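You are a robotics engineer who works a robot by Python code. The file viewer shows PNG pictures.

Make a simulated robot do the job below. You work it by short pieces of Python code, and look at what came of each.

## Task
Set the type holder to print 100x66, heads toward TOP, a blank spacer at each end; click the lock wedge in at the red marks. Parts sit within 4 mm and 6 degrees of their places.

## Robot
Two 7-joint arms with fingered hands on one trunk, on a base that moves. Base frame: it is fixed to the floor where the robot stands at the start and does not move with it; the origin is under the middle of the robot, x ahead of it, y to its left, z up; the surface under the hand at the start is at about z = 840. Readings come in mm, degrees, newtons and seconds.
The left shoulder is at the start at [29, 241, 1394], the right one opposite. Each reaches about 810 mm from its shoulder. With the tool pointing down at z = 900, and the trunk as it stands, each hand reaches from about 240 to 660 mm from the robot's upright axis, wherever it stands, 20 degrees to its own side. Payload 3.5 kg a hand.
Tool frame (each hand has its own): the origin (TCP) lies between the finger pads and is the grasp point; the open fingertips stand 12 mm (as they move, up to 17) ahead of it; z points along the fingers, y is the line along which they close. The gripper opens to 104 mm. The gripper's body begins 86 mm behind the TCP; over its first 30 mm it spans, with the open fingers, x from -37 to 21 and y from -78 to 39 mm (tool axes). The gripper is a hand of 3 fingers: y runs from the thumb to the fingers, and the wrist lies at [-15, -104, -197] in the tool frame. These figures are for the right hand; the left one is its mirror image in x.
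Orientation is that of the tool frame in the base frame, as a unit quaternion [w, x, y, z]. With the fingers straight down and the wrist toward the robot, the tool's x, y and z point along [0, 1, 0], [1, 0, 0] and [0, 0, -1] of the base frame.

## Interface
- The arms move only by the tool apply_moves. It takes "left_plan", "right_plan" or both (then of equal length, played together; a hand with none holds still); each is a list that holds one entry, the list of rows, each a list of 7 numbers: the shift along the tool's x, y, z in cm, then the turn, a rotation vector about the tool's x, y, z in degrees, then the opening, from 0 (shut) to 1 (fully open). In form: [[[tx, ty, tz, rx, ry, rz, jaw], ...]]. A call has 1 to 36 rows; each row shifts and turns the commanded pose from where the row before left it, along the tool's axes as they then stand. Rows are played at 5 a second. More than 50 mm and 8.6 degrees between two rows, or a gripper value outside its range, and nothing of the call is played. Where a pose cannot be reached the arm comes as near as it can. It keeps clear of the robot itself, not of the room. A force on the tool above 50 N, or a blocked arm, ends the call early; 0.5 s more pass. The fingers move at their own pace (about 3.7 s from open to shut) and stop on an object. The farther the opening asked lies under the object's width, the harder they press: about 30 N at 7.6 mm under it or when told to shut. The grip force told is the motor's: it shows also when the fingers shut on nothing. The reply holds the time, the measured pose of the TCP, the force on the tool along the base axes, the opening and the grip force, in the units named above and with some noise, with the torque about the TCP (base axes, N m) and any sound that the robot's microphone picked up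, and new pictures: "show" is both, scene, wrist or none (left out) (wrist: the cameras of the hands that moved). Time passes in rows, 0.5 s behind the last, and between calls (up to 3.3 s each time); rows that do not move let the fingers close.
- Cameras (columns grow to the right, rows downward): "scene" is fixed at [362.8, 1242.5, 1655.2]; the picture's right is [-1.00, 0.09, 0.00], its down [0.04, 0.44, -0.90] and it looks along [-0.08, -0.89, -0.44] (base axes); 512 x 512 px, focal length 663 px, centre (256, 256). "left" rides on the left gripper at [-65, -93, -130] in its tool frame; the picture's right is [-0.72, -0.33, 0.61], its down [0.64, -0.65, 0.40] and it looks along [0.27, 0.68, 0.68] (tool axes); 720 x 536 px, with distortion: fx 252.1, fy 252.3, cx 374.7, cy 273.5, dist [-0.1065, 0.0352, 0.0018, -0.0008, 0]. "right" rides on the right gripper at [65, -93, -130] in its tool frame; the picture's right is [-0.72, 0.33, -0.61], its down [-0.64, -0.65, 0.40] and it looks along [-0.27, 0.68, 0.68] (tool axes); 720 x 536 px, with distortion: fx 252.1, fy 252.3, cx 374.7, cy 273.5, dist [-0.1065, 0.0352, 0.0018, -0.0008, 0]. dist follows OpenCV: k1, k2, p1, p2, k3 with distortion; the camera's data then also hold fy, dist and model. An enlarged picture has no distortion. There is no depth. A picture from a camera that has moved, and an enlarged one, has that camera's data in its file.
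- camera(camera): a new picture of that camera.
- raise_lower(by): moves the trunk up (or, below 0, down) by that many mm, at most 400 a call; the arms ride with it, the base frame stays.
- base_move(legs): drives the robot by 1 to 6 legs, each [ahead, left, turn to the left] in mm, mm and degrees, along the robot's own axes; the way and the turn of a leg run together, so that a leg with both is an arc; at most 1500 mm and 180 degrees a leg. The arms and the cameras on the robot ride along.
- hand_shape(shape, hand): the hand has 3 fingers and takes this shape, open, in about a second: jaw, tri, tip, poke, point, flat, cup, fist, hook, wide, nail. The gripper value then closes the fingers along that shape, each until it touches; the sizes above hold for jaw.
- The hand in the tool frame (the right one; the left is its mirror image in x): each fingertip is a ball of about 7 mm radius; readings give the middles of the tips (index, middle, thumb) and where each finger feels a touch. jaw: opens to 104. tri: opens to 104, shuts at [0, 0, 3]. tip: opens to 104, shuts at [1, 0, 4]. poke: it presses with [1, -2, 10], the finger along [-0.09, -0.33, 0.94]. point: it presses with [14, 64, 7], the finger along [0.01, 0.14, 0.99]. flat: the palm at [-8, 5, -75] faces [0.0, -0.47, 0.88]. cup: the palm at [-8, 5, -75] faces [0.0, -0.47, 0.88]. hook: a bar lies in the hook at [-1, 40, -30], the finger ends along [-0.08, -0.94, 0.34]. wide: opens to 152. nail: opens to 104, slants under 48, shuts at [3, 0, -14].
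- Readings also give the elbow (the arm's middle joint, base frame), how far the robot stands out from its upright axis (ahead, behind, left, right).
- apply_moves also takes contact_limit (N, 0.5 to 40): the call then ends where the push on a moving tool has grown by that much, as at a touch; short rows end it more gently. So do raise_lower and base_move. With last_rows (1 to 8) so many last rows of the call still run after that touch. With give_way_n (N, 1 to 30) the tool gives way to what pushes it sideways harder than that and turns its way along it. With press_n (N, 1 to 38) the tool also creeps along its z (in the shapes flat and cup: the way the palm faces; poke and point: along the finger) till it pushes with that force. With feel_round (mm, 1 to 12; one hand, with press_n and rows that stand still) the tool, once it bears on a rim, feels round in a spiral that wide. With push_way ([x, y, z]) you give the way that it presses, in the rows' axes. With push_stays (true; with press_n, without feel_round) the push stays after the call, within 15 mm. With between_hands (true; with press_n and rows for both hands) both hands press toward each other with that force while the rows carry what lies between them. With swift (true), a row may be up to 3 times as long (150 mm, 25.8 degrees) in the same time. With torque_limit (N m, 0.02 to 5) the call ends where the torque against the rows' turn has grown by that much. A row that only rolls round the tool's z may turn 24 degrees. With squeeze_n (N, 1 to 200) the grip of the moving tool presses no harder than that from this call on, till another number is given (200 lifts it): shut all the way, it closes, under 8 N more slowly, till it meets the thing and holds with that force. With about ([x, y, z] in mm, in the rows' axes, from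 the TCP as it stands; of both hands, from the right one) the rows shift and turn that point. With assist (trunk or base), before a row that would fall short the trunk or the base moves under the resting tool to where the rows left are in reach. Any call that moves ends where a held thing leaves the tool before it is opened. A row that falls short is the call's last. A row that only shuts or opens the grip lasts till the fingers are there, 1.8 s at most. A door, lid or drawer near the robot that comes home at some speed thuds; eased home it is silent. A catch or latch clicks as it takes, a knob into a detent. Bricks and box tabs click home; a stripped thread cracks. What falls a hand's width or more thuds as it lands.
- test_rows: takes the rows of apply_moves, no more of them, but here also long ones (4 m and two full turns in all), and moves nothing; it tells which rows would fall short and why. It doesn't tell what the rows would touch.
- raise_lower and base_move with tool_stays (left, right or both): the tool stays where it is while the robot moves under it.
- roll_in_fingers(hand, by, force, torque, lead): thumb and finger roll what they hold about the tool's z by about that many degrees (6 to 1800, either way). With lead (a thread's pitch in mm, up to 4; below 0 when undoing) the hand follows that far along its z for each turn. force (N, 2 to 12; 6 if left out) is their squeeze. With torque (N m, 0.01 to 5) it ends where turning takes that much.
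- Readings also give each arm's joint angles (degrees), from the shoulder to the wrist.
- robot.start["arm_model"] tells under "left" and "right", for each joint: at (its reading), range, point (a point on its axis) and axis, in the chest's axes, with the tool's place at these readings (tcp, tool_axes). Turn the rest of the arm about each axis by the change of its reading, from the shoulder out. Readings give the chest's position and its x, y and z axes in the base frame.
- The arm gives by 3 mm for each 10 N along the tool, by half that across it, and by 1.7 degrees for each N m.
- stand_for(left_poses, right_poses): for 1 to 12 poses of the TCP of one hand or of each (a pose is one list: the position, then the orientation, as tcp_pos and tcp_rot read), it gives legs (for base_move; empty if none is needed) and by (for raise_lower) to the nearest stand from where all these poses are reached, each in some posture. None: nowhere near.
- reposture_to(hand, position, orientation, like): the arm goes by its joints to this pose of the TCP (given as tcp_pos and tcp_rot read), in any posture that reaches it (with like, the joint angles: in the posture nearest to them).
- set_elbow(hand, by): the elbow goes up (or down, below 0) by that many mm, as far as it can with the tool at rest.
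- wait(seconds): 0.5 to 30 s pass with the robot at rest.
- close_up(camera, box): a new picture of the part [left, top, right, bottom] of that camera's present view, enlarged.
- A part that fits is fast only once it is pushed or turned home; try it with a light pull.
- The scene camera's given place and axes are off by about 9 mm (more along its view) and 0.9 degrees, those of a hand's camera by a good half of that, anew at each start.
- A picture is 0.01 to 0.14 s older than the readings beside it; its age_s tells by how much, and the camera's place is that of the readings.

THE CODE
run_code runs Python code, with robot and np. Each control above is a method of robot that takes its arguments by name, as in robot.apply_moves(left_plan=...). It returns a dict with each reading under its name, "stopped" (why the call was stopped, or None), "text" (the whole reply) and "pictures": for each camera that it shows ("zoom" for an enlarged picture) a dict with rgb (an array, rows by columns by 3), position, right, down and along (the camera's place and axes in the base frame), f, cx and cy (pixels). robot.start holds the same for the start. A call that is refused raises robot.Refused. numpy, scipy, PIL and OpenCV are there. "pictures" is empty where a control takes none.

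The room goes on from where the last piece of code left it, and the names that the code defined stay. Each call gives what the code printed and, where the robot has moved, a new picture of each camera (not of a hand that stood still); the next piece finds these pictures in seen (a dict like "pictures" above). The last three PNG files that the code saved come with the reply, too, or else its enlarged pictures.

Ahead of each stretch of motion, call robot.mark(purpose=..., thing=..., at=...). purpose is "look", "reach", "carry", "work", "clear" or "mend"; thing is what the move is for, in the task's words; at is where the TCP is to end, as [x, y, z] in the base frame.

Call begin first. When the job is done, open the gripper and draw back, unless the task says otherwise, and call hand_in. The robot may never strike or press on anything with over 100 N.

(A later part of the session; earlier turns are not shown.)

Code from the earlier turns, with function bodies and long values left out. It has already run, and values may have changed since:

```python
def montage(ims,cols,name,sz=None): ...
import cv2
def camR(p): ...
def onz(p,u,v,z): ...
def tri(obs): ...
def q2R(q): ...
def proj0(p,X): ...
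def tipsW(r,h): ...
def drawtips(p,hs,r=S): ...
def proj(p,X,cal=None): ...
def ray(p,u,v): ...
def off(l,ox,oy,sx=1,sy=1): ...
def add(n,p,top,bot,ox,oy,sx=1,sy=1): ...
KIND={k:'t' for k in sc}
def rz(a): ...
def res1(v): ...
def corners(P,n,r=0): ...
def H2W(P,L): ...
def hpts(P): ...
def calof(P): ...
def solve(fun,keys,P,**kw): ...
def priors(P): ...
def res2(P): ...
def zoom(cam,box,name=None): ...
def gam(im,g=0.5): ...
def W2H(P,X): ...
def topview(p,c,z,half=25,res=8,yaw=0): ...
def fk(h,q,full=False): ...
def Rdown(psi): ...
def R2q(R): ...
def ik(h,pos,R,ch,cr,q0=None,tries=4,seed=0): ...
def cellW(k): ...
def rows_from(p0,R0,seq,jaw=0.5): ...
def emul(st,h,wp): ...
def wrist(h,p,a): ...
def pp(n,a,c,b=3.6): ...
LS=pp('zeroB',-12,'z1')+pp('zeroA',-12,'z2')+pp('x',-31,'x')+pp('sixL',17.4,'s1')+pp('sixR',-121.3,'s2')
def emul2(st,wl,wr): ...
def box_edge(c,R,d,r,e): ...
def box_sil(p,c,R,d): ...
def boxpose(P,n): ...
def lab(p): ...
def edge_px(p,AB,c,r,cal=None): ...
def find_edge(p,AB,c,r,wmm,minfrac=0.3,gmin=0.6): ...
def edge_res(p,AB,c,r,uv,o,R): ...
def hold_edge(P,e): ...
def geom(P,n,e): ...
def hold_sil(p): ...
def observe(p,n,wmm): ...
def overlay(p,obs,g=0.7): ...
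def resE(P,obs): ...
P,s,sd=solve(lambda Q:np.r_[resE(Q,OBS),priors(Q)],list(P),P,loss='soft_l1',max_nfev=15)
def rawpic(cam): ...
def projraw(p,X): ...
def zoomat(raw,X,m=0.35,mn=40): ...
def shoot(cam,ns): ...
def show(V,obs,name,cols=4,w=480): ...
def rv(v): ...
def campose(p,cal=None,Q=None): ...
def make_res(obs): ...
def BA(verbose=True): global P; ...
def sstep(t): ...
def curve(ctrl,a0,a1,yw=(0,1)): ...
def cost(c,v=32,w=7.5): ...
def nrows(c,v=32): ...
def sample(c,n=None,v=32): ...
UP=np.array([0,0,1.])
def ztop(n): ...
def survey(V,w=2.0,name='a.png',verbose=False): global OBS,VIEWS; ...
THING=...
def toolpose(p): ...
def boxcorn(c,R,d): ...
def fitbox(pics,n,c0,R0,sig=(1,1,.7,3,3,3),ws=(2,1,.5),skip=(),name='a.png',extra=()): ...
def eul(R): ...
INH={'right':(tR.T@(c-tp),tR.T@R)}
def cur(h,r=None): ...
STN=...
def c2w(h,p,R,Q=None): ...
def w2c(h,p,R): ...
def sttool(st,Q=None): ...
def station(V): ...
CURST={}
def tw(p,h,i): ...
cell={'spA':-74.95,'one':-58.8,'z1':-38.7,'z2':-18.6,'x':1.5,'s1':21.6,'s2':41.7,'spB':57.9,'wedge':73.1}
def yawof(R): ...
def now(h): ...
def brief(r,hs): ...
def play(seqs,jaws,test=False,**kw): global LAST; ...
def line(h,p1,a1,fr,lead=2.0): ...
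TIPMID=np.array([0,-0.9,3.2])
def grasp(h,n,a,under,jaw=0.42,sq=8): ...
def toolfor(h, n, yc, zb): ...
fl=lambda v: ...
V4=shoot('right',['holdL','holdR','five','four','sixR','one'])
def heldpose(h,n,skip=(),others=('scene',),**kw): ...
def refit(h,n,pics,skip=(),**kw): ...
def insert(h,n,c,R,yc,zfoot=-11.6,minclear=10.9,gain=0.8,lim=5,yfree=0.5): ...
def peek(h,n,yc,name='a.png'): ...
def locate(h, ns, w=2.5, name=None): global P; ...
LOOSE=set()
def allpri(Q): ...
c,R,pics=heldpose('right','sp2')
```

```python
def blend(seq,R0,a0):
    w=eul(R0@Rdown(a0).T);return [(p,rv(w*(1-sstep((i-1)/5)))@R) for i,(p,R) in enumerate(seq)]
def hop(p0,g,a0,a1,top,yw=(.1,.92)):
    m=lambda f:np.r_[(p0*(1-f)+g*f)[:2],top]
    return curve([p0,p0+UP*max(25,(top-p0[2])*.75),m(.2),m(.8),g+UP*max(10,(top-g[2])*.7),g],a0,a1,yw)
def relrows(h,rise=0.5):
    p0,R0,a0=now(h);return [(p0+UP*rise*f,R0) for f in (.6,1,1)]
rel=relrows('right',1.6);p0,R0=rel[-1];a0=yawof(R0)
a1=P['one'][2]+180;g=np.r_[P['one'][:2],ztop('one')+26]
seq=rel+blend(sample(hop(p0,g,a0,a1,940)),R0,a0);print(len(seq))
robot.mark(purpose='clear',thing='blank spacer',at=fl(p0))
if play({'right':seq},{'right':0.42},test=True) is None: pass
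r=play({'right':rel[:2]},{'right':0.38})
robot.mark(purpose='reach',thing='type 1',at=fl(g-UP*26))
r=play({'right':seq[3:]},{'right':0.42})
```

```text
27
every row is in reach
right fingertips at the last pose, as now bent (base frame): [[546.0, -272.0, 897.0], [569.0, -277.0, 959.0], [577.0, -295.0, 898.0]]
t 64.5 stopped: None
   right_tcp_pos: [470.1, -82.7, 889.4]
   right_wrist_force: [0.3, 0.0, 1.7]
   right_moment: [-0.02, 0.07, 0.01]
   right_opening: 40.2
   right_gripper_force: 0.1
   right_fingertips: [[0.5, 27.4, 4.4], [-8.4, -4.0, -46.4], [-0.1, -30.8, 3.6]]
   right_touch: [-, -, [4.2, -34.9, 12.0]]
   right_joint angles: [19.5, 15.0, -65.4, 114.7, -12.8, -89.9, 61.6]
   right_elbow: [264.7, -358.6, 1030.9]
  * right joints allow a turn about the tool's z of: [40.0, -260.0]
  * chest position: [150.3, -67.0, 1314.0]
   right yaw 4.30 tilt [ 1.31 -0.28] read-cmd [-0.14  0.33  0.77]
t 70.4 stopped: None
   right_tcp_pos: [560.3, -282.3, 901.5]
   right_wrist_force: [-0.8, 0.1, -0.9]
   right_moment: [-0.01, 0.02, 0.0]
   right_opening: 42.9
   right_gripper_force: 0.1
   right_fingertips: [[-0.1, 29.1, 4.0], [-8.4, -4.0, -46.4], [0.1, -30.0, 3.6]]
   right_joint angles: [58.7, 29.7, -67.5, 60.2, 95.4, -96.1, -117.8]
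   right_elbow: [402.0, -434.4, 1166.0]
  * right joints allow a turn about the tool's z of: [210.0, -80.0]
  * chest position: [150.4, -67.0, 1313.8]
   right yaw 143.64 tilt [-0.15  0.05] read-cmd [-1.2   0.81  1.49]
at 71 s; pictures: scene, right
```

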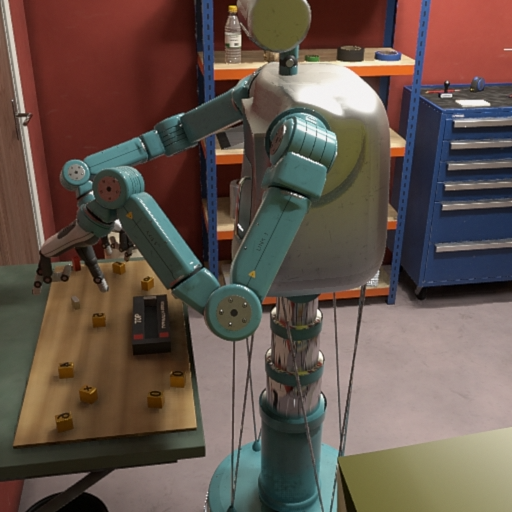

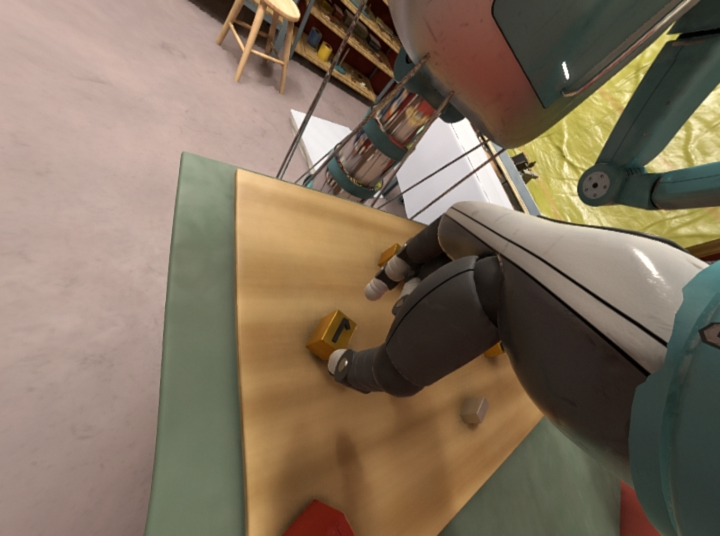

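```python
V5=shoot('right',['one','sp1','sixR'])
survey(V5,w=1.8,name='b.png')
p,R=sttool(CURST['right']);print('tool-cmd',p-now('right')[0],eul(R@now('right')[1].T))
def placed(n,yc,cams=('scene',),name='a.png',sig=(1,1.5,1,1,1,1),**kw):
    d=P['dim_'+KIND[n]];c0=H2W(P,[0,yc,-12+d[2]/2])[0];R0=rz(P['hold'][2]);pics=[]
    for cam in cams:
        p=zoomat(rawpic(cam),boxcorn(c0,R0,d),0.3,mn=30);p['st']=CURST.get(cam);pics.append(p)
    c,R=fitbox(pics,n,c0,R0,sig=sig,name=name,**kw)
    print('holder frame: centre',W2H(P,c)[0],'foot',W2H(P,c-R[:,2]*d[2]/2)[0],'rot',eul(rz(-P['hold'][2])@R))
placed('sp2',-74.9)
```

```text
right one [-0.7  -0.71  1.13  1.13  0.61  0.59 -0.83 -0.85  0.89  0.89]
right sp1 [-1.61 -1.53 -0.72 -0.77  1.28  1.3   0.67  0.66 -0.68 -0.69  0.66  0.67]
right sixR [1.66 1.44 0.99 1.02 0.57 0.56 1.53 1.53]
cal_scene [  7.45  -1.06 -17.78  -0.42   0.45  -0.28] [1.48 0.56 1.51 0.01 0.05 0.04]
cal_left [ 4.3   0.75  0.56 -0.08 -0.13 -0.46] [0.44 0.42 0.58 0.09 0.09 0.08]
cal_right [ 2.97  1.7   8.82 -0.44  0.57 -0.26] [0.29 0.28 0.32 0.06 0.05 0.05]
z0 [848.56] [0.4]
dim_t [27.57 19.58 25.48] [0.04 0.04 0.05]
dim_s [27.7  11.68 21.39] [0.07 0.05 0.08]
dim_w [26.71 15.49 33.35] [0.15 0.07 0.12]
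hold [466.07 -10.19   3.65 876.27] [0.28 0.29 0.06 0.4 ]
hdim [ 79.68 199.63  17.92  36.13  65.09  81.32] [0.1  0.21 0.03 0.05 0.08 0.09]
odo [-1.07  0.07 -0.01] [0.57 0.68 0.06]
offleft [ 0.22  0.13  0.32  0.01 -0.01  0.04] [0.55 0.49 0.48 0.09 0.1  0.09]
offright [ 0.09 -0.1  -0.33 -0.06 -0.03  0.03] [0.3  0.25 0.28 0.04 0.05 0.06]
med 0.05131447557945812
sp1 [ 647.32 -117.37  -63.88]
one [ 561.22 -283.25  -36.1 ]
sixR [ 483.35 -193.43   59.  ]
st6right [ 0.62  0.37  0.37 -0.14 -0.04 -0.06]
tool-cmd [-0.15  0.1   0.54] [ 0.03  0.03 -0.36]
fit sp2 dv [ 0.29  1.77  0.25  0.29  1.54 -1.33] sd [0.08 1.49 0.87 1.05 0.47 0.69] res [(0, 0, 0.22), (0, 2, 0.17), (0, 5, 0.11), (0, 7, 0.32), (0, 9, 0.13), (0, 10, 0.18)]
holder frame: centre [  0.29 -73.13  -1.06] foot [ -0.   -73.08 -11.75] rot [ 0.29  1.54 -1.33]
at 77 s; pictures: b.png, a.png
```

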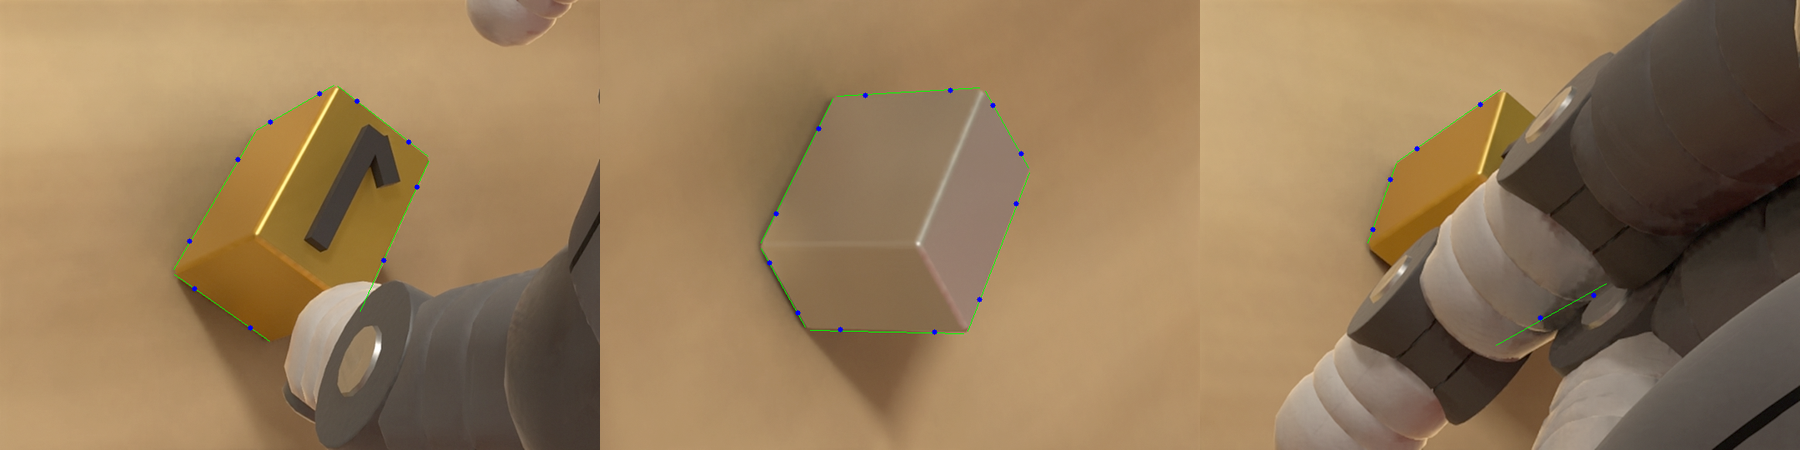

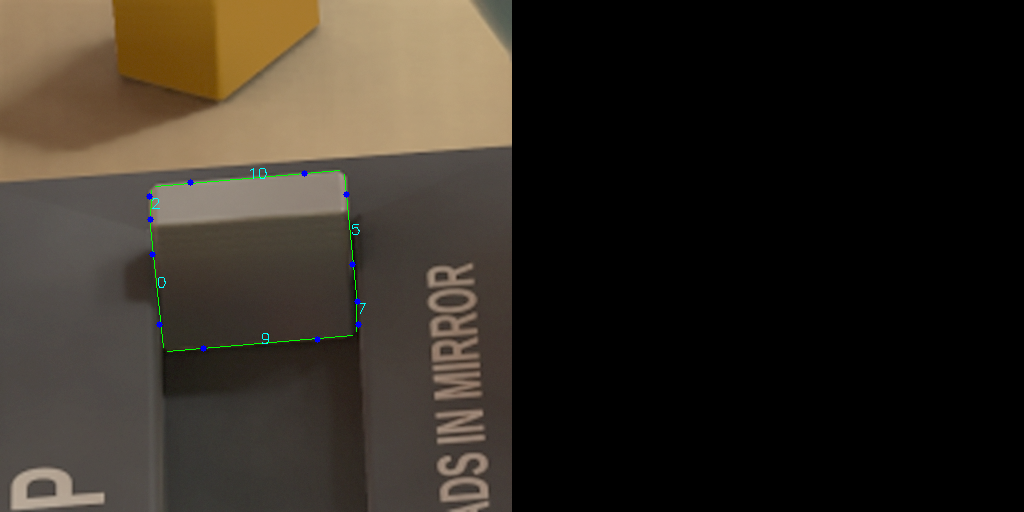

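```python
def setinh(h,n,a):
    c,R,d=boxpose(P,n);tp,tR,_=now(h);R=rz(a);t=tR.T@(c-tp);t[1]=0.2;INH[h]=(t,tR.T@R)
def gripped(r,h): return r and not r['stopped'] and 19<r[h+'_opening']<29 and r[h+'_gripper_force']>5
def carrycurve(h,n,yc,top=945,zb=4):
    p0,R0,a0=now(h);g,a=toolfor(h,n,yc,zb);c=hop(p0,g,a0,a,top,(.08,.88))
    X=c[0];i=np.where(X[:,2]>g[2]+12)[0][-1];j=np.where(X[:,2]>p0[2]+30)[0][0]
    print('offset at +12:',rz(-P['hold'][2])@(X[i]-g),c[1][i]-a,' at lift 30:',X[j]-p0)
    return c,g
a1=P['one'][2]+180
r=grasp('right','one',a1,3.7)
if gripped(r,'right'):
    setinh('right','one',a1)
    cR,g=carrycurve('right','one',cell['one']+4.5)
    pl,Rl,al=now('left');gl=np.r_[P['zeroB'][:2],ztop('zeroB')+26]
    cL=curve([pl,pl+[-60,5,-50],gl+UP*60,gl],al,P['zeroB'][2])
    n=max(nrows(cR,28),nrows(cL))
    robot.mark(purpose='carry',thing='type 1',at=fl(g-UP*15))
    r=play({'right':sample(cR,n,28),'left':sample(cL,n)},{'right':0,'left':0.42})
```

```text
t 80.8 stopped: None
   right_tcp_pos: [560.5, -282.1, 873.3]
   right_wrist_force: [-0.2, -0.4, -0.1]
   right_mean force: [0.08, 0.13, 0.13]
   right_moment: [-0.04, 0.04, -0.01]
   right_opening: 22.9
   right_gripper_force: 8.3
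   right_fingertips: [[0.2, 17.2, 3.8], [-8.8, -3.3, -54.1], [-0.1, -20.5, 2.7]]
   right_touch: [[-0.3, 13.6, 3.5], -, [-0.8, -15.0, 2.7]]
   right_joint angles: [57.1, 27.2, -68.0, 54.7, 93.8, -94.0, -121.7]
   right_elbow: [401.0, -421.5, 1156.2]
  * right joints allow a turn about the tool's z of: [240.0, -70.0]
  * chest position: [150.5, -67.0, 1313.8]
   right yaw 143.59 tilt [-0.15  0.05] read-cmd [ 0.01  0.62 -0.25]
offset at +12: [ 0.61 -1.78 12.09] -7.105427357601002e-15  at lift 30: [-1.4   3.34 30.42]
t 86.9 stopped: None
   left_tcp_pos: [404.3, 198.1, 901.5]
   left_wrist_force: [0.2, 0.1, -0.5]
   left_moment: [0.0, 0.0, 0.0]
   left_opening: 43.3
   left_gripper_force: 0.1
   left_fingertips: [[0.7, 28.3, 3.7], [8.6, -3.5, -46.6], [0.2, -29.9, 3.1]]
   left_joint angles: [-32.5, 33.3, -0.3, 138.3, 17.5, -60.5, 14.4]
   left_elbow: [45.5, 340.6, 1089.6]
   right_tcp_pos: [470.0, -63.4, 905.2]
   right_wrist_force: [0.1, 0.3, -0.9]
   right_moment: [0.03, 0.02, -0.01]
   right_opening: 21.2
   right_gripper_force: 8.0
   right_fingertips: [[-0.2, 17.9, 3.4], [-8.0, -2.1, -58.6], [-0.8, -20.8, 3.0]]
   right_touch: [[0.1, 13.0, 4.6], -, [-1.5, -14.8, 3.1]]
   right_joint angles: [24.3, 12.2, -68.4, 114.3, -9.6, -95.0, 64.7]
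   right_elbow: [288.6, -347.2, 1037.7]
  * left joints allow a turn about the tool's z of: [280.0, -50.0]
  * right joints allow a turn about the tool's z of: [40.0, -250.0]
  * chest position: [150.6, -67.0, 1313.5]
   right yaw 3.49 tilt [-0.08  0.08] read-cmd [ 0.66  0.99 -0.05]
   left yaw -12.09 tilt [0.11 0.23] read-cmd [ 0.42 -0.24  1.45]
at 87 s; pictures: scene, right, left
```

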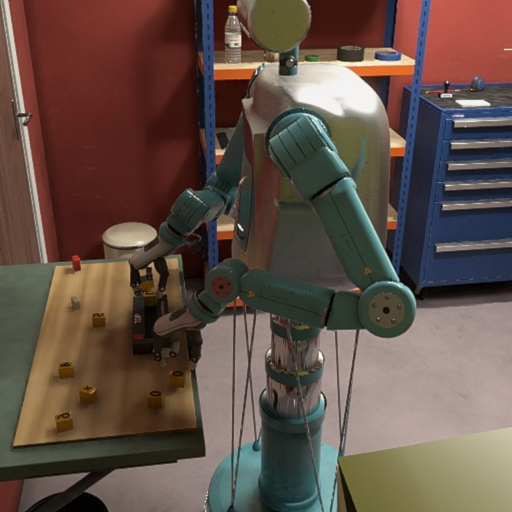

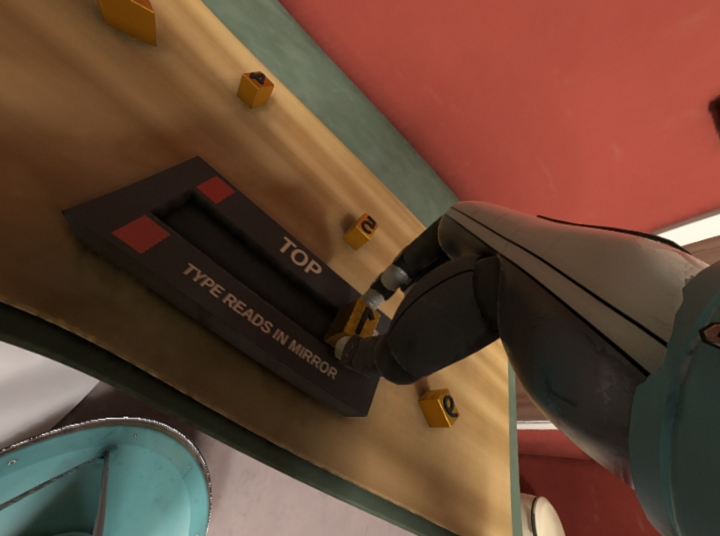

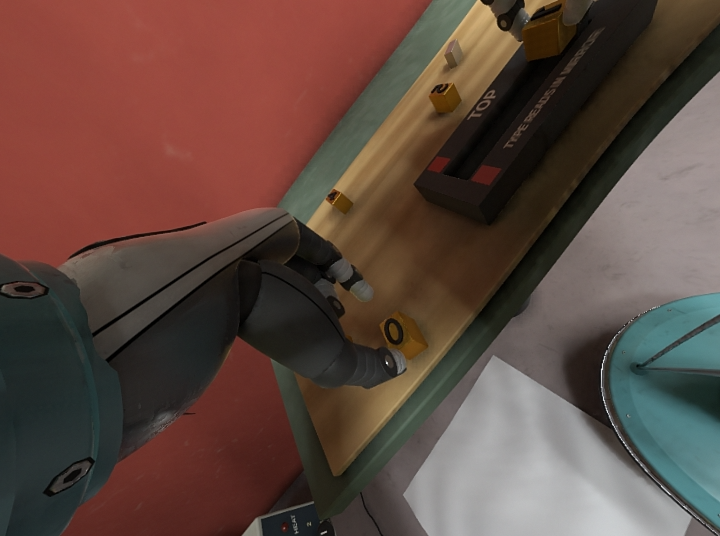

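```python
V6=shoot('right',['holdL','holdR','five','sixR'])+shoot('left',['holdL','five','four','sp1','zeroB'])
survey(V6,w=1.8,name='b.png')
for h in ('right','left'):
    p,R=sttool(CURST[h]);print(h,'tool-cmd',p-now(h)[0],eul(R@now(h)[1].T))
c,R,pics=heldpose('right','one',others=('scene','left'))
```

```text
right hold [-0.21 -0.13  1.05  1.06  1.28  1.27  0.27  0.21 -1.25 -1.25 -0.15 -0.18  1.39  1.34  0.14  0.11 -1.35 -1.39 -0.06 -0.07]
right hold [ 0.48  0.53 -1.69 -1.7 ]
right five [-0.47 -0.44  1.55  1.56  0.43  0.39 -1.32 -1.3  -0.66 -0.63  0.79  0.81]
right sixR [ 0.37  0.35 -0.25 -0.19 -0.57 -0.55  0.3   0.26 -1.03 -1.1   0.89  0.95]
left hold [-0.45 -0.45 -0.15 -0.16  0.33  0.32  0.23  0.15 -0.35 -0.38 -0.19 -0.19  0.33  0.31  0.21  0.14 -0.31 -0.33]
left five [-0.45 -0.49  0.64  0.67  0.3   0.34  0.13  0.13 -0.28 -0.24  0.1   0.1 ]
left four [-0.21 -0.26  0.17  0.17  0.44  0.55 -0.12 -0.12 -0.25 -0.18  0.62  0.64]
left sp1 [ 0.33  0.38 -0.06 -0.06 -0.52 -0.43  0.18  0.14 -0.45 -0.46  0.39  0.38]
left zeroB [ 0.59  0.61 -0.19 -0.11  0.11  0.14 -0.77 -0.7   0.79  0.74]
cal_scene [  6.89  -1.05 -17.28  -0.42   0.47  -0.28] [1.3  0.54 1.26 0.01 0.05 0.03]
cal_left [ 4.03  0.7   0.87 -0.09 -0.06 -0.44] [0.35 0.37 0.5  0.07 0.06 0.06]
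cal_right [ 3.09  1.63  8.82 -0.46  0.53 -0.26] [0.27 0.26 0.32 0.06 0.05 0.05]
z0 [848.71] [0.37]
dim_t [27.56 19.58 25.49] [0.04 0.03 0.05]
dim_s [27.7  11.68 21.36] [0.07 0.05 0.07]
dim_w [26.7  15.49 33.32] [0.15 0.07 0.12]
hold [466.21 -10.17   3.64 876.4 ] [0.25 0.24 0.06 0.36]
hdim [ 79.59 199.54  17.9   36.11  65.08  81.31] [0.1  0.18 0.03 0.04 0.07 0.08]
odo [-1.02 -0.01 -0.01] [0.5  0.76 0.06]
offleft [ 0.61  0.01  0.32  0.09 -0.04  0.12] [0.41 0.37 0.43 0.08 0.07 0.07]
offright [ 0.25  0.05 -0.25 -0.05 -0.   -0.01] [0.28 0.24 0.25 0.04 0.05 0.05]
med 0.05471198138596577
zeroB [404.06 198.26 -12.07]
st7left [ 0.35  0.91  0.43 -0.1   0.04 -0.02]
five [582.84 -32.68   3.51]
sp1 [ 647.34 -117.35  -63.86]
hold [466.21 -10.17   3.64 876.4 ]
four [626.27 150.37   3.71]
sixR [ 483.45 -193.35   58.97]
st7right [-0.59  0.13 -0.26 -0.    0.12  0.12]
right tool-cmd [-0.18  0.48 -0.12] [ 0.14  0.13 -0.17]
left tool-cmd [ 0.07 -0.13  0.13] [ 0.13 -0.03  0.05]
fit one dv [-0.85 -0.64  0.31  0.06  0.15  0.52] sd [0.05 0.06 0.05 0.31 0.21 0.28] res [(0, 0, 0.06), (0, 2, 0.13), (0, 7, 0.07), (0, 9, 0.06), (0, 10, 0.12), (1, 0, 0.17), (1, 2, 0.11), (1, 5, 0.25), (1, 7, 0.06), (1, 9, 0.05), (1, 10, 0.04), (2, 0, 0.03), (2, 2, 0.07), (2, 5, 0.17), (2, 7, 0.07), (2, 9, 0.0), (2, 10, 0.03)]
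in hand [-0.64 -0.65 11.94] [0.06 0.15 0.52] was [ 0.    0.2  12.24]
holder frame: centre [ -1.03 -54.24  16.89] foot [ -1.09 -54.19   4.15] rot [0.22 0.29 0.33]
at 87 s; pictures: b.png, a.png
```

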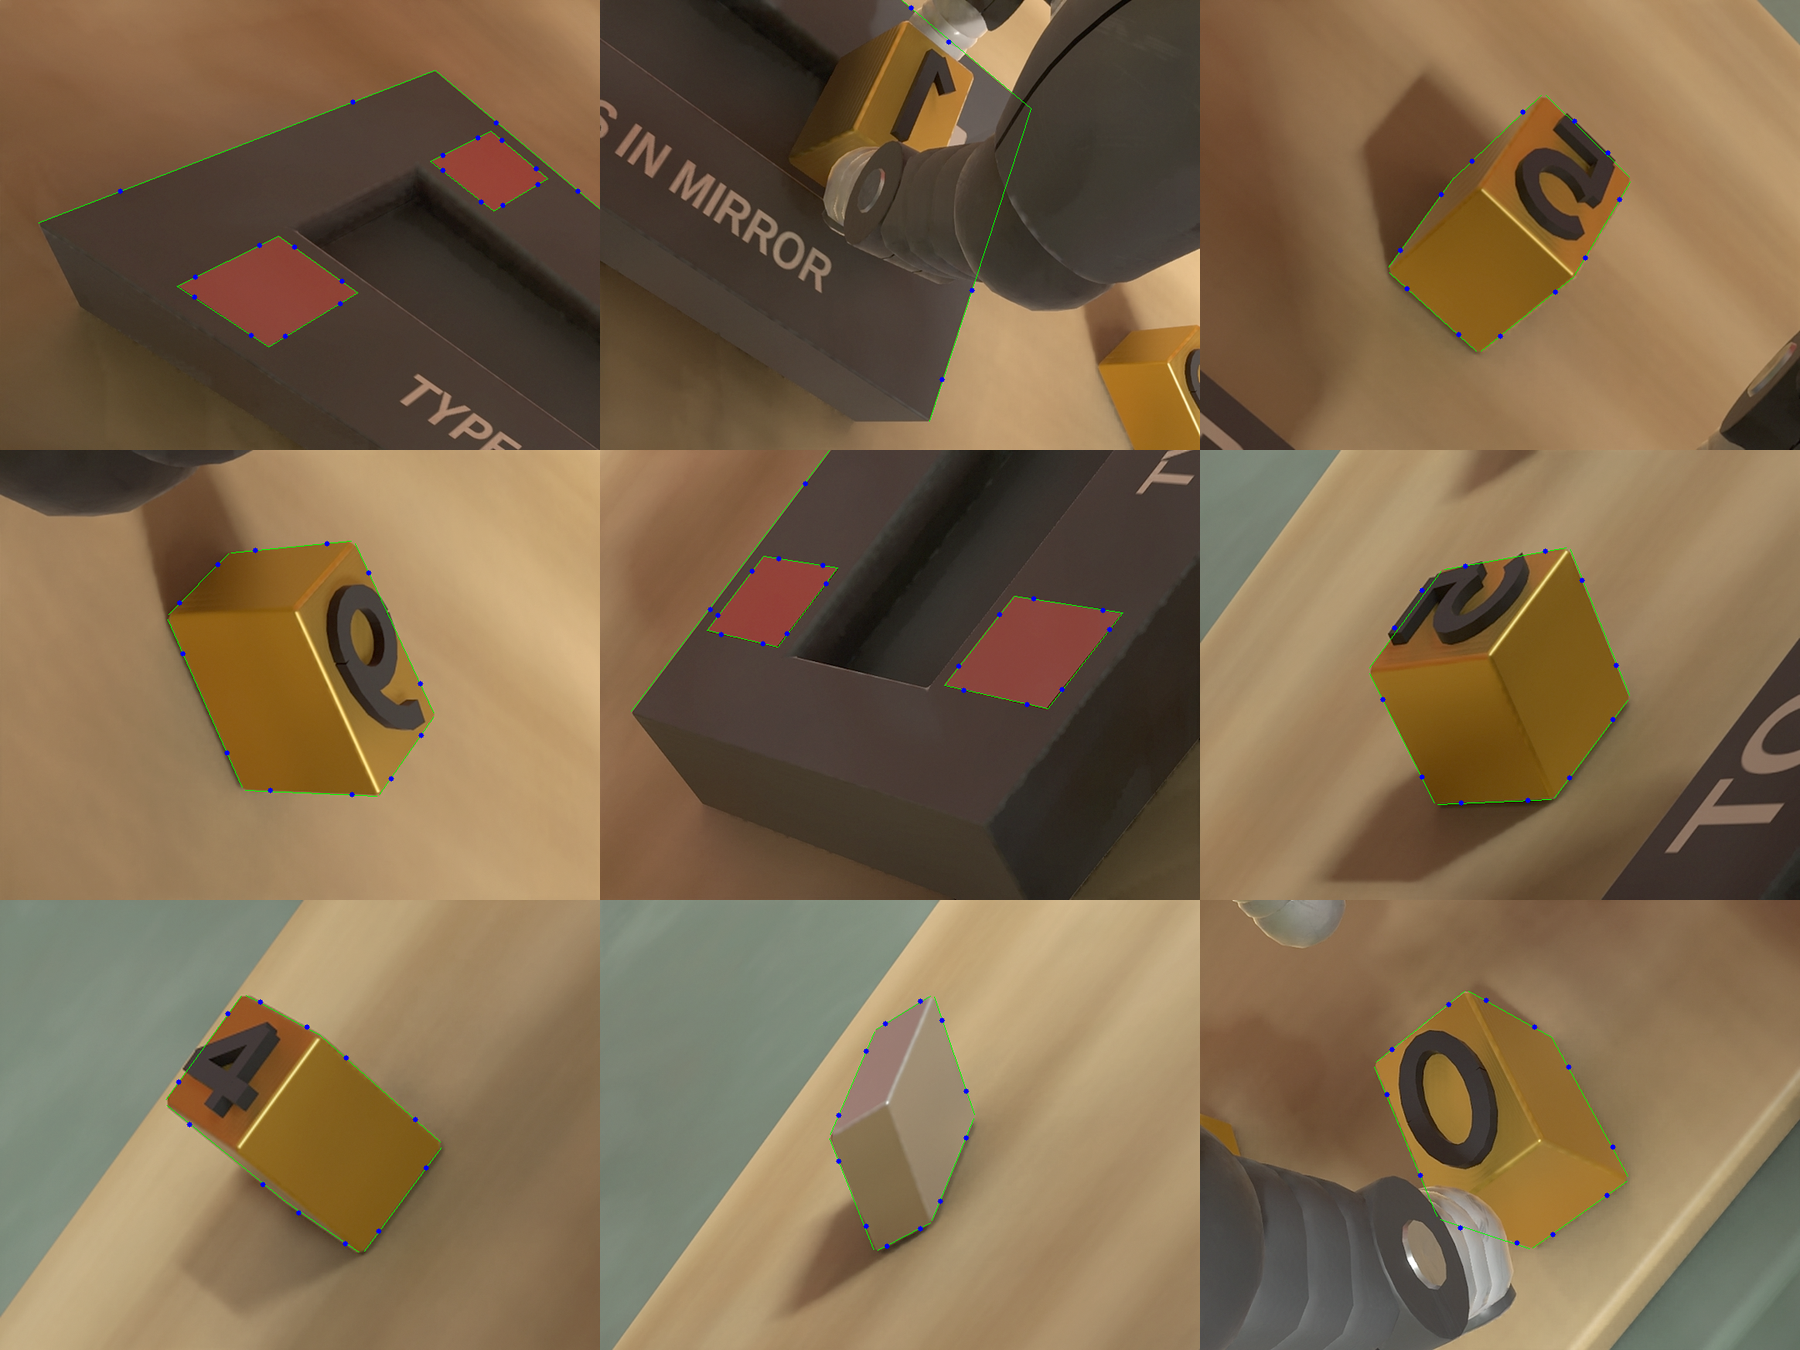

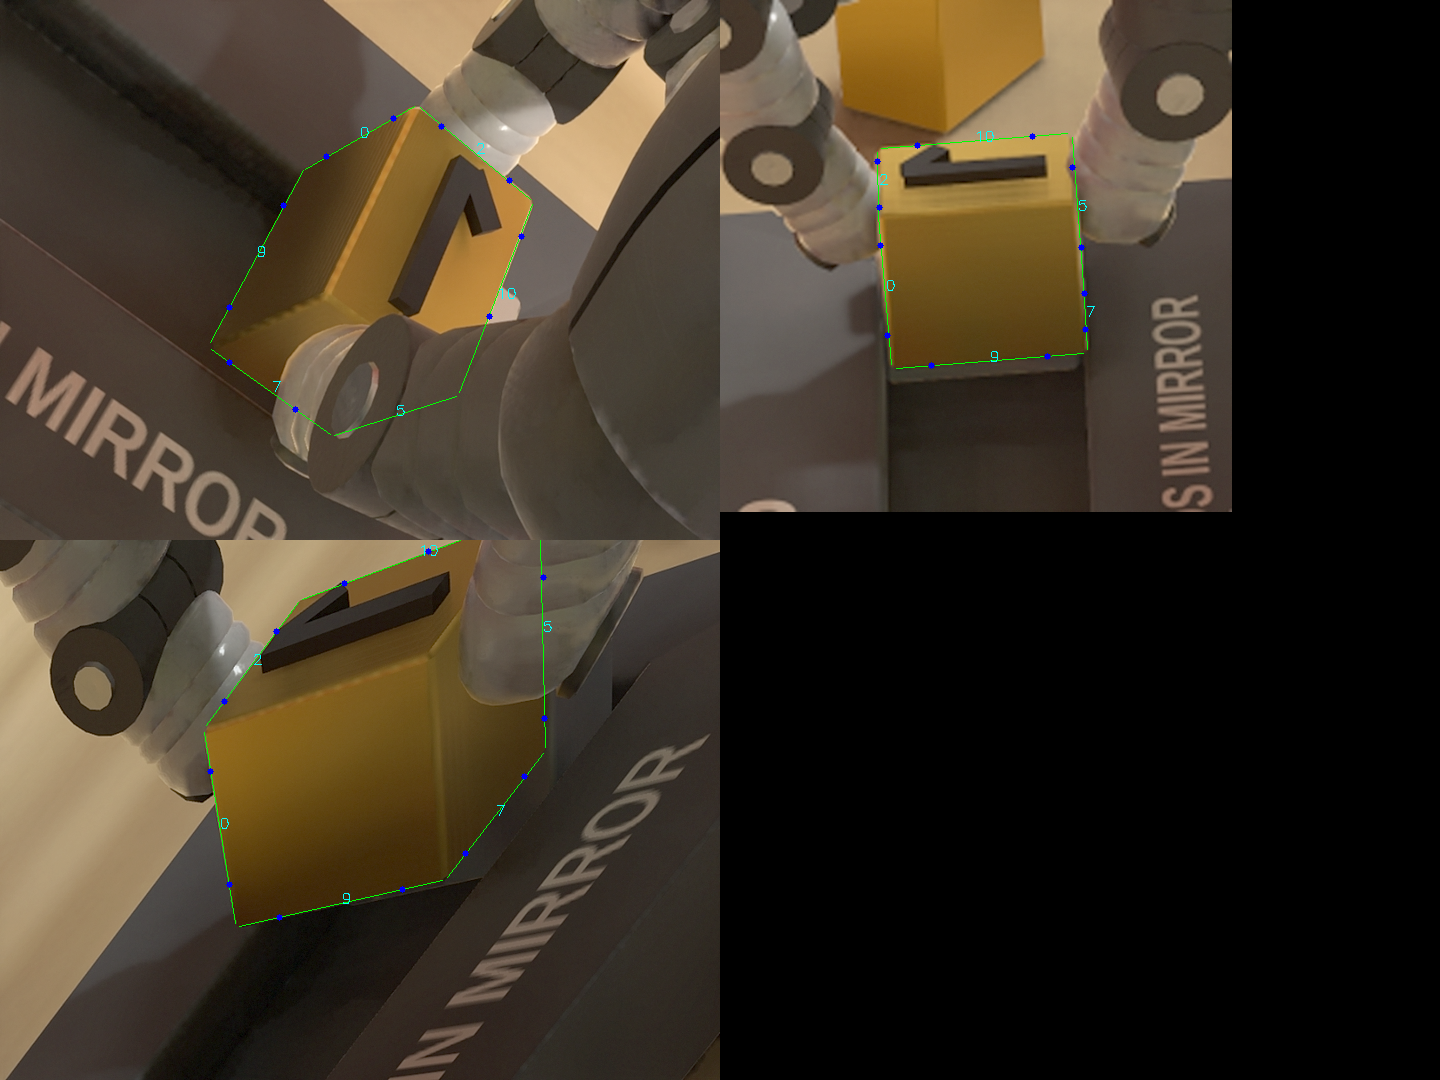

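```python
r=insert('right','one',c,R,cell['one'],minclear=13.4,yfree=2.5)
locate('right',['holdL','five','sixR'])
INH['right']=(np.array([-.64,-.65,11.94]),INH['right'][1])
c,R,pics=heldpose('right','one',others=('scene','left'),skip=((0,7),(2,7)))
```

```text
foot to -11.27944403666172 tcp [470.73 -68.67 889.92]
t 88.7 stopped: None
   right_tcp_pos: [471.8, -68.0, 890.0]
   right_wrist_force: [-0.3, -0.1, -1.7]
   right_moment: [0.01, 0.01, 0.03]
   right_opening: 21.2
   right_gripper_force: 7.9
   right_fingertips: [[-0.2, 17.9, 3.4], [-8.0, -2.1, -58.6], [-0.8, -20.8, 3.0]]
   right_touch: [[-0.4, 13.6, 4.7], -, [-1.6, -15.0, 2.9]]
   right_joint angles: [24.2, 13.4, -69.8, 112.4, -10.2, -92.5, 66.1]
   right_elbow: [289.0, -350.8, 1035.1]
  * right joints allow a turn about the tool's z of: [40.0, -250.0]
  * chest position: [150.6, -66.9, 1313.4]
   right yaw 3.65 tilt [ 0.34 -0.48] read-cmd [1.07 0.67 0.08]
tool [470.3  -68.4  889.63] cam-given [470.72 -68.73 889.33] minus cmd [-0.43  0.27 -0.29] [-0.28 -0.09  0.17] med 0.02525277499606926 22
fit one dv [-0.14  0.2   0.17  0.51  0.2   0.75] sd [0.05 0.07 0.06 0.34 0.23 0.3 ] res [(0, 0, 0.06), (0, 2, 0.06), (0, 9, 0.05), (0, 10, 0.06), (1, 0, 0.32), (1, 2, 0.24), (1, 5, 0.12), (1, 7, 0.07), (1, 9, 0.04), (1, 10, 0.03), (2, 0, 0.2), (2, 2, 0.09), (2, 9, 0.13), (2, 10, 0.12)]
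in hand [-0.44 -0.79 11.77] [0.51 0.2  0.75] was [-0.64 -0.65 11.94]
holder frame: centre [ -0.35 -58.9    1.46] foot [ -0.33 -58.89 -11.28] rot [ 0.07 -0.07  0.64]
at 89 s; pictures: scene, right, a.png
```

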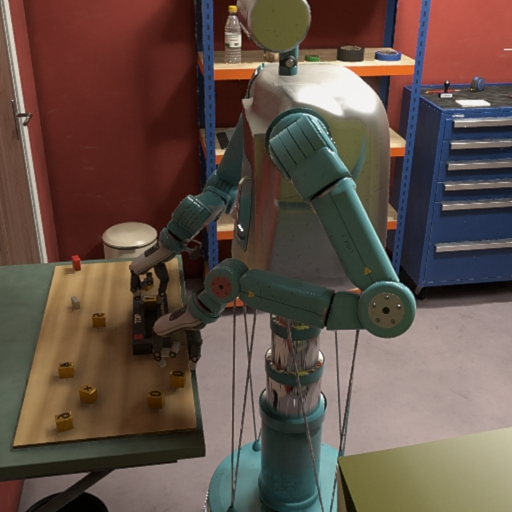

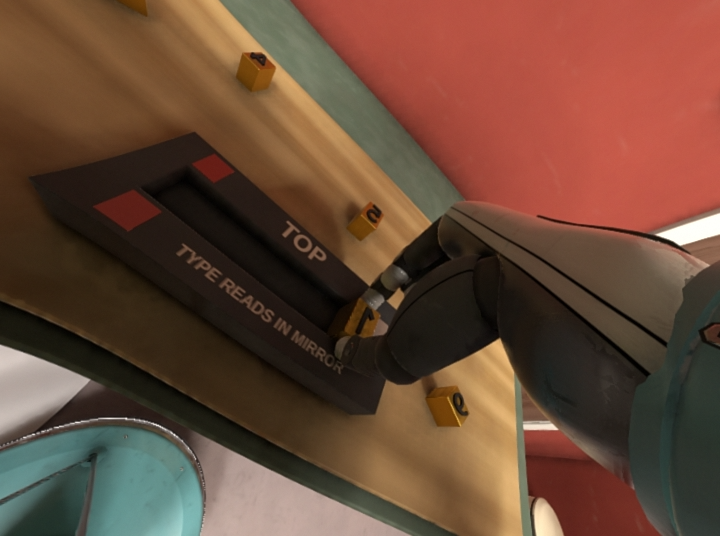

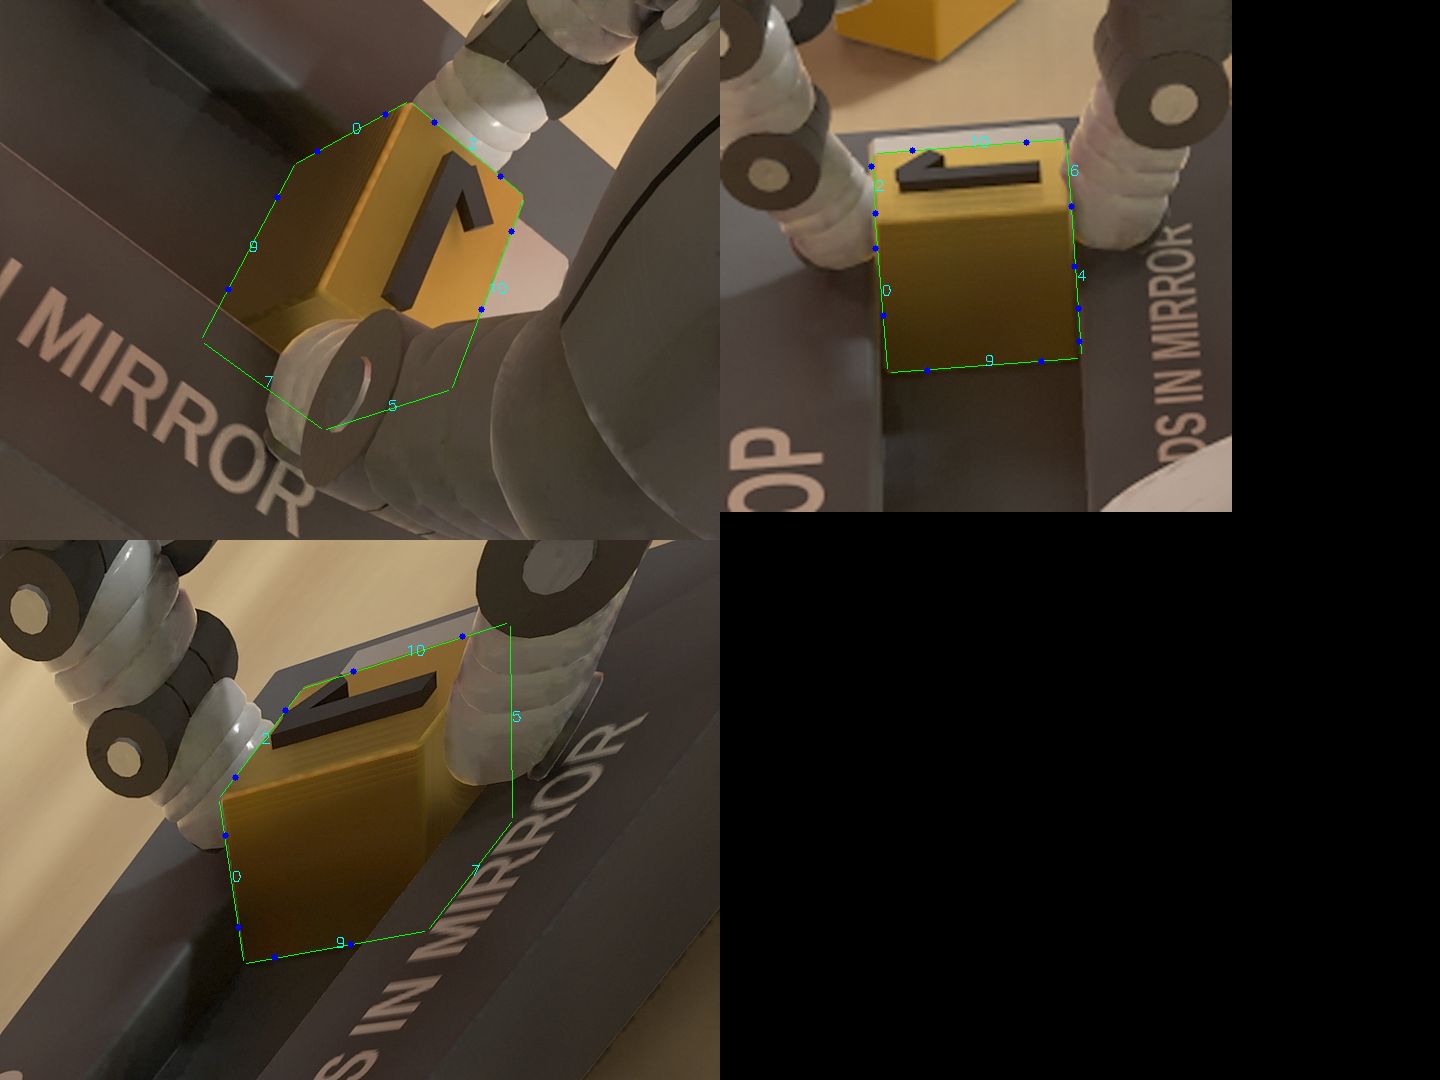

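```python
def testlong(wl,wr):
    n=max(len(wl),len(wr));pl={}
    for h,wp in (('left',wl),('right',wr)):
        if wp:
            wp=wp+[wp[-1]]*(n-len(wp));pl[h+'_plan']=[rows_from(*now(h)[:2],[(np.array(p,float),Rdown(a)) for p,a in wp],0.4)]
    return [l for l in robot.test_rows(**pl)['text'].split('\n') if 'fingertips' not in l]
PARK=np.array([600,-375,965.])
t=testlong([LS[0]]+LS[21:],[(PARK,-10)]);print(t)
def release(h,n):
    p0,R0,_=now(h);robot.mark(purpose='clear',thing=THING[n],at=fl(p0))
    return play({h:[(p0,R0),(p0+UP*.5,R0)]},{h:0.42})
if t[0].startswith('every'):
    r=release('right','one')
    p0,R0,a0=now('right')
    sR=blend(sample(curve([p0,p0+UP*45,p0*.7+PARK*.3+UP*45,PARK],a0,-10,(.15,1))),R0,a0);n=len(sR)
    a=P['zeroB'][2];g=np.r_[P['zeroB'][:2],ztop('zeroB')-3.5]-Rdown(a)@TIPMID
    sL=line('left',g,a,[.15,.45,.75,.93,1]);jl=[.42]*5+[0]*(n-5);sL+=[sL[-1]]*(n-5)
    robot.mark(purpose='reach',thing='type 0',at=fl(g))
    r=play({'right':sR,'left':sL},{'right':.42,'left':jl},squeeze_n=8)
    if gripped(r,'left'):
        setinh('left','zeroB',a);INH['left'][0][1]=-0.5
        cL,g=carrycurve('left','zeroB',cell['z1']+3.5,top=930)
        robot.mark(purpose='carry',thing='type 0',at=fl(g-UP*15))
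        r=play({'left':sample(cL,v=30)},{'left':0})
```

```text
['every row is in reach']
t 90.5 stopped: None
   right_tcp_pos: [471.8, -68.0, 890.0]
   right_wrist_force: [0.0, 1.1, -0.9]
   right_moment: [0.01, -0.01, -0.01]
   right_opening: 40.4
   right_gripper_force: 0.1
   right_fingertips: [[0.0, 28.7, 4.1], [-9.6, -4.1, -46.6], [-0.3, -29.7, 3.7]]
   right_joint angles: [24.2, 13.4, -69.8, 112.4, -10.2, -92.5, 66.2]
   right_elbow: [289.0, -350.8, 1035.1]
  * right joints allow a turn about the tool's z of: [40.0, -250.0]
  * chest position: [150.5, -66.9, 1313.4]
   right yaw 3.40 tilt [ 0.42 -0.39] read-cmd [ 1.07  0.67 -0.42]
t 93.8 stopped: None
   left_tcp_pos: [404.7, 199.1, 874.2]
   left_wrist_force: [-0.9, 0.0, 0.0]
   left_moment: [-0.04, -0.03, 0.0]
   left_opening: 23.6
   left_gripper_force: 8.0
   left_fingertips: [[-0.3, 19.4, 3.7], [9.4, -2.7, -57.2], [-0.2, -18.0, 3.7]]
   left_touch: [[-0.1, 14.1, 4.1], -, [-0.3, -13.5, 2.4]]
   left_joint angles: [-32.3, 31.9, -2.4, 133.1, 15.9, -55.7, 13.1]
   left_elbow: [43.3, 331.6, 1087.8]
   right_tcp_pos: [600.2, -374.3, 967.9]
   right_wrist_force: [-0.2, 0.4, 0.5]
   right_moment: [0.02, 0.02, -0.02]
   right_opening: 40.4
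   right_gripper_force: 0.2
   right_fingertips: [[0.0, 28.7, 4.1], [-9.6, -4.1, -46.6], [-0.3, -29.7, 3.7]]
   right_joint angles: [26.8, 52.2, -35.7, 114.4, 27.0, -75.1, 53.2]
   right_elbow: [269.8, -536.1, 1140.6]
  * left joints allow a turn about the tool's z of: [280.0, -40.0]
  * right joints allow a turn about the tool's z of: [120.0, -210.0]
  * chest position: [150.5, -66.9, 1313.8]
   right yaw -10.23 tilt [-0.09 -0.07] read-cmd [0.2 0.7 2.9]
   left yaw -12.09 tilt [0.11 0.23] read-cmd [-0.24  1.03  0.31]
offset at +12: [-1.25  6.35 12.08] 4.440892098500626e-16  at lift 30: [ 1.76 -6.67 30.  ]
t 96.7 stopped: None
   left_tcp_pos: [468.0, -46.3, 907.8]
   left_wrist_force: [0.3, 0.4, -0.7]
   left_moment: [0.0, 0.01, 0.0]
   left_opening: 22.5
   left_gripper_force: 7.5
   left_fingertips: [[-0.3, 19.4, 3.7], [9.6, -3.2, -58.0], [-0.2, -18.0, 3.7]]
   left_touch: [[-0.2, 14.1, 3.9], -, [0.3, -13.7, 2.1]]
   left_joint angles: [5.0, 3.2, -49.6, 116.7, -25.4, -91.6, 47.5]
   left_elbow: [196.6, 167.8, 1013.9]
  * left joints allow a turn about the tool's z of: [270.0, -10.0]
  * chest position: [150.4, -67.0, 1314.0]
   left yaw 3.40 tilt [-0.16 -0.17] read-cmd [-0.95 -1.03  2.21]
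at 97 s; pictures: scene, right, left
```

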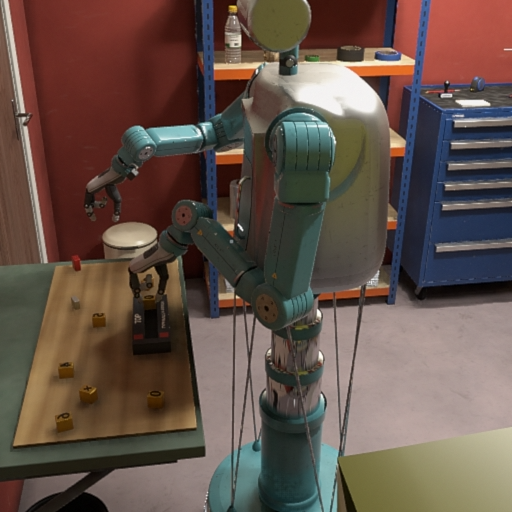

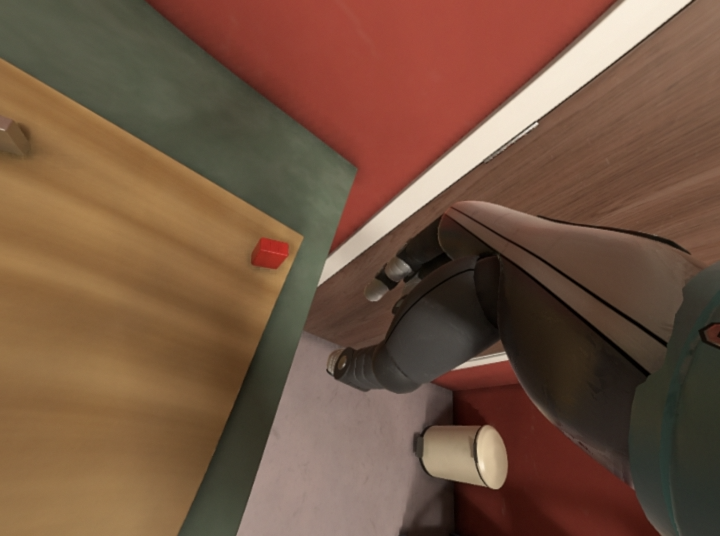

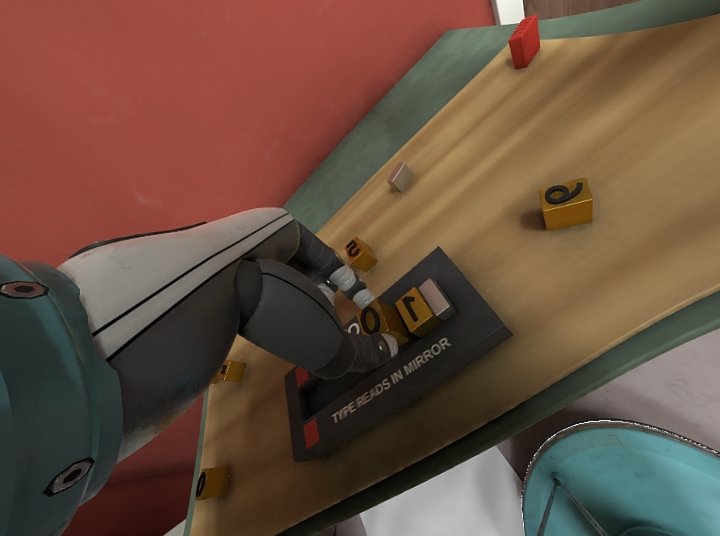

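```python
V7=shoot('left',['holdL','holdR','five','sixR','sp1'])
survey(V7,w=2.2,name='b.png')
p,R=sttool(CURST['left']);print('tool-cmd',p-now('left')[0],eul(R@now('left')[1].T))
c,R,pics=heldpose('left','zeroB')
def slotview(cam,ys,z,name='c.png',half=25):
    raw=rawpic(cam);ims=[]
    for y,zz in zip(ys,z):
        X=H2W(P,[[a,y+b,zz] for a in(-22,22) for b in(-22,22)]);p=zoomat(raw,X,0.05);p['st']=CURST.get(cam)
        im=gam(topview(p,H2W(P,[0,y,0])[0],P['hold'][3]+zz,half,12,P['hold'][2]),.65).copy()
        for t in range(int(np.ceil(y-half)),int(y+half)):
            u=int((half-(t-y))*12)
            if t%5==0: cv2.line(im,(u,0),(u,600),(0,255,0),1);cv2.putText(im,str(t),(u+2,14),0,.45,(255,255,255),1)
        ims.append(im)
    montage(ims,3,name)
slotview('left',[-60,-70],[13.5,9.35])
```

```text
left hold [-1.15 -1.16  0.86  0.9   1.51  1.49 -0.83 -0.89 -1.32 -1.39  0.93  0.9   1.3   1.29 -0.88 -0.92]
left hold [-1.78 -1.75]
left five [-0.13 -0.14 -1.23 -1.2   0.51  0.22  1.55  1.57 -0.77 -0.73  0.55  0.53]
left sixR [-0.21 -0.21 -0.52 -0.49  0.6   0.6   0.24  0.24  1.75  1.75 -1.92 -1.88]
left sp1 [ 0.03 -0.01 -1.22 -1.25  0.07  0.06  1.06  1.06 -1.55 -1.55  1.52  1.51]
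cal_scene [  6.81  -1.18 -16.99  -0.42   0.47  -0.28] [1.23 0.53 1.22 0.01 0.04 0.03]
cal_left [ 4.01  0.39  1.01 -0.15 -0.06 -0.43] [0.32 0.35 0.45 0.06 0.06 0.06]
cal_right [ 3.08  1.72  8.9  -0.45  0.54 -0.26] [0.27 0.26 0.31 0.06 0.05 0.05]
z0 [848.71] [0.36]
dim_t [27.56 19.57 25.48] [0.03 0.03 0.05]
dim_s [27.69 11.67 21.36] [0.06 0.05 0.06]
dim_w [26.7  15.48 33.31] [0.15 0.07 0.12]
hold [466.18 -10.28   3.63 876.38] [0.25 0.24 0.05 0.36]
hdim [ 79.56 199.45  17.9   36.1   65.07  81.29] [0.09 0.17 0.03 0.04 0.07 0.08]
odo [-1.21 -0.04 -0.01] [0.49 0.76 0.06]
offleft [ 0.08 -0.41  0.89 -0.05  0.02  0.02] [0.32 0.32 0.41 0.07 0.08 0.06]
offright [ 0.22  0.06 -0.25 -0.05  0.   -0.01] [0.28 0.24 0.25 0.04 0.05 0.05]
med 0.05409162906404658
st9left [ 0.94 -0.14  1.59 -0.06  0.03  0.04]
five [582.79 -32.78   3.46]
sp1 [ 647.25 -117.37  -63.85]
hold [466.18 -10.28   3.63 876.38]
sixR [ 483.4  -193.34   58.85]
tool-cmd [-0.13 -0.26  0.74] [-0.02  0.24 -0.17]
fit zeroB dv [ 1.4  -0.4   0.04 -3.68  1.31 -0.74] sd [0.06 0.07 0.08 0.55 0.31 0.41] res [(0, 1, 0.24), (0, 2, 0.23), (0, 4, 0.12), (0, 7, 0.1), (0, 8, 0.23), (0, 11, 0.34), (1, 0, 0.21), (1, 2, 0.3), (1, 5, 0.33), (1, 7, 0.21), (1, 9, 0.11), (1, 10, 0.33)]
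in hand [-0.4  0.9 12.4] [-3.68  1.31 -0.74] was [ 0.   -0.5  12.44]
holder frame: centre [  0.61 -36.06  18.27] foot [  0.25 -36.9    5.56] rot [-3.81  1.62 -1.  ]
at 97 s; pictures: b.png, a.png, c.png
```

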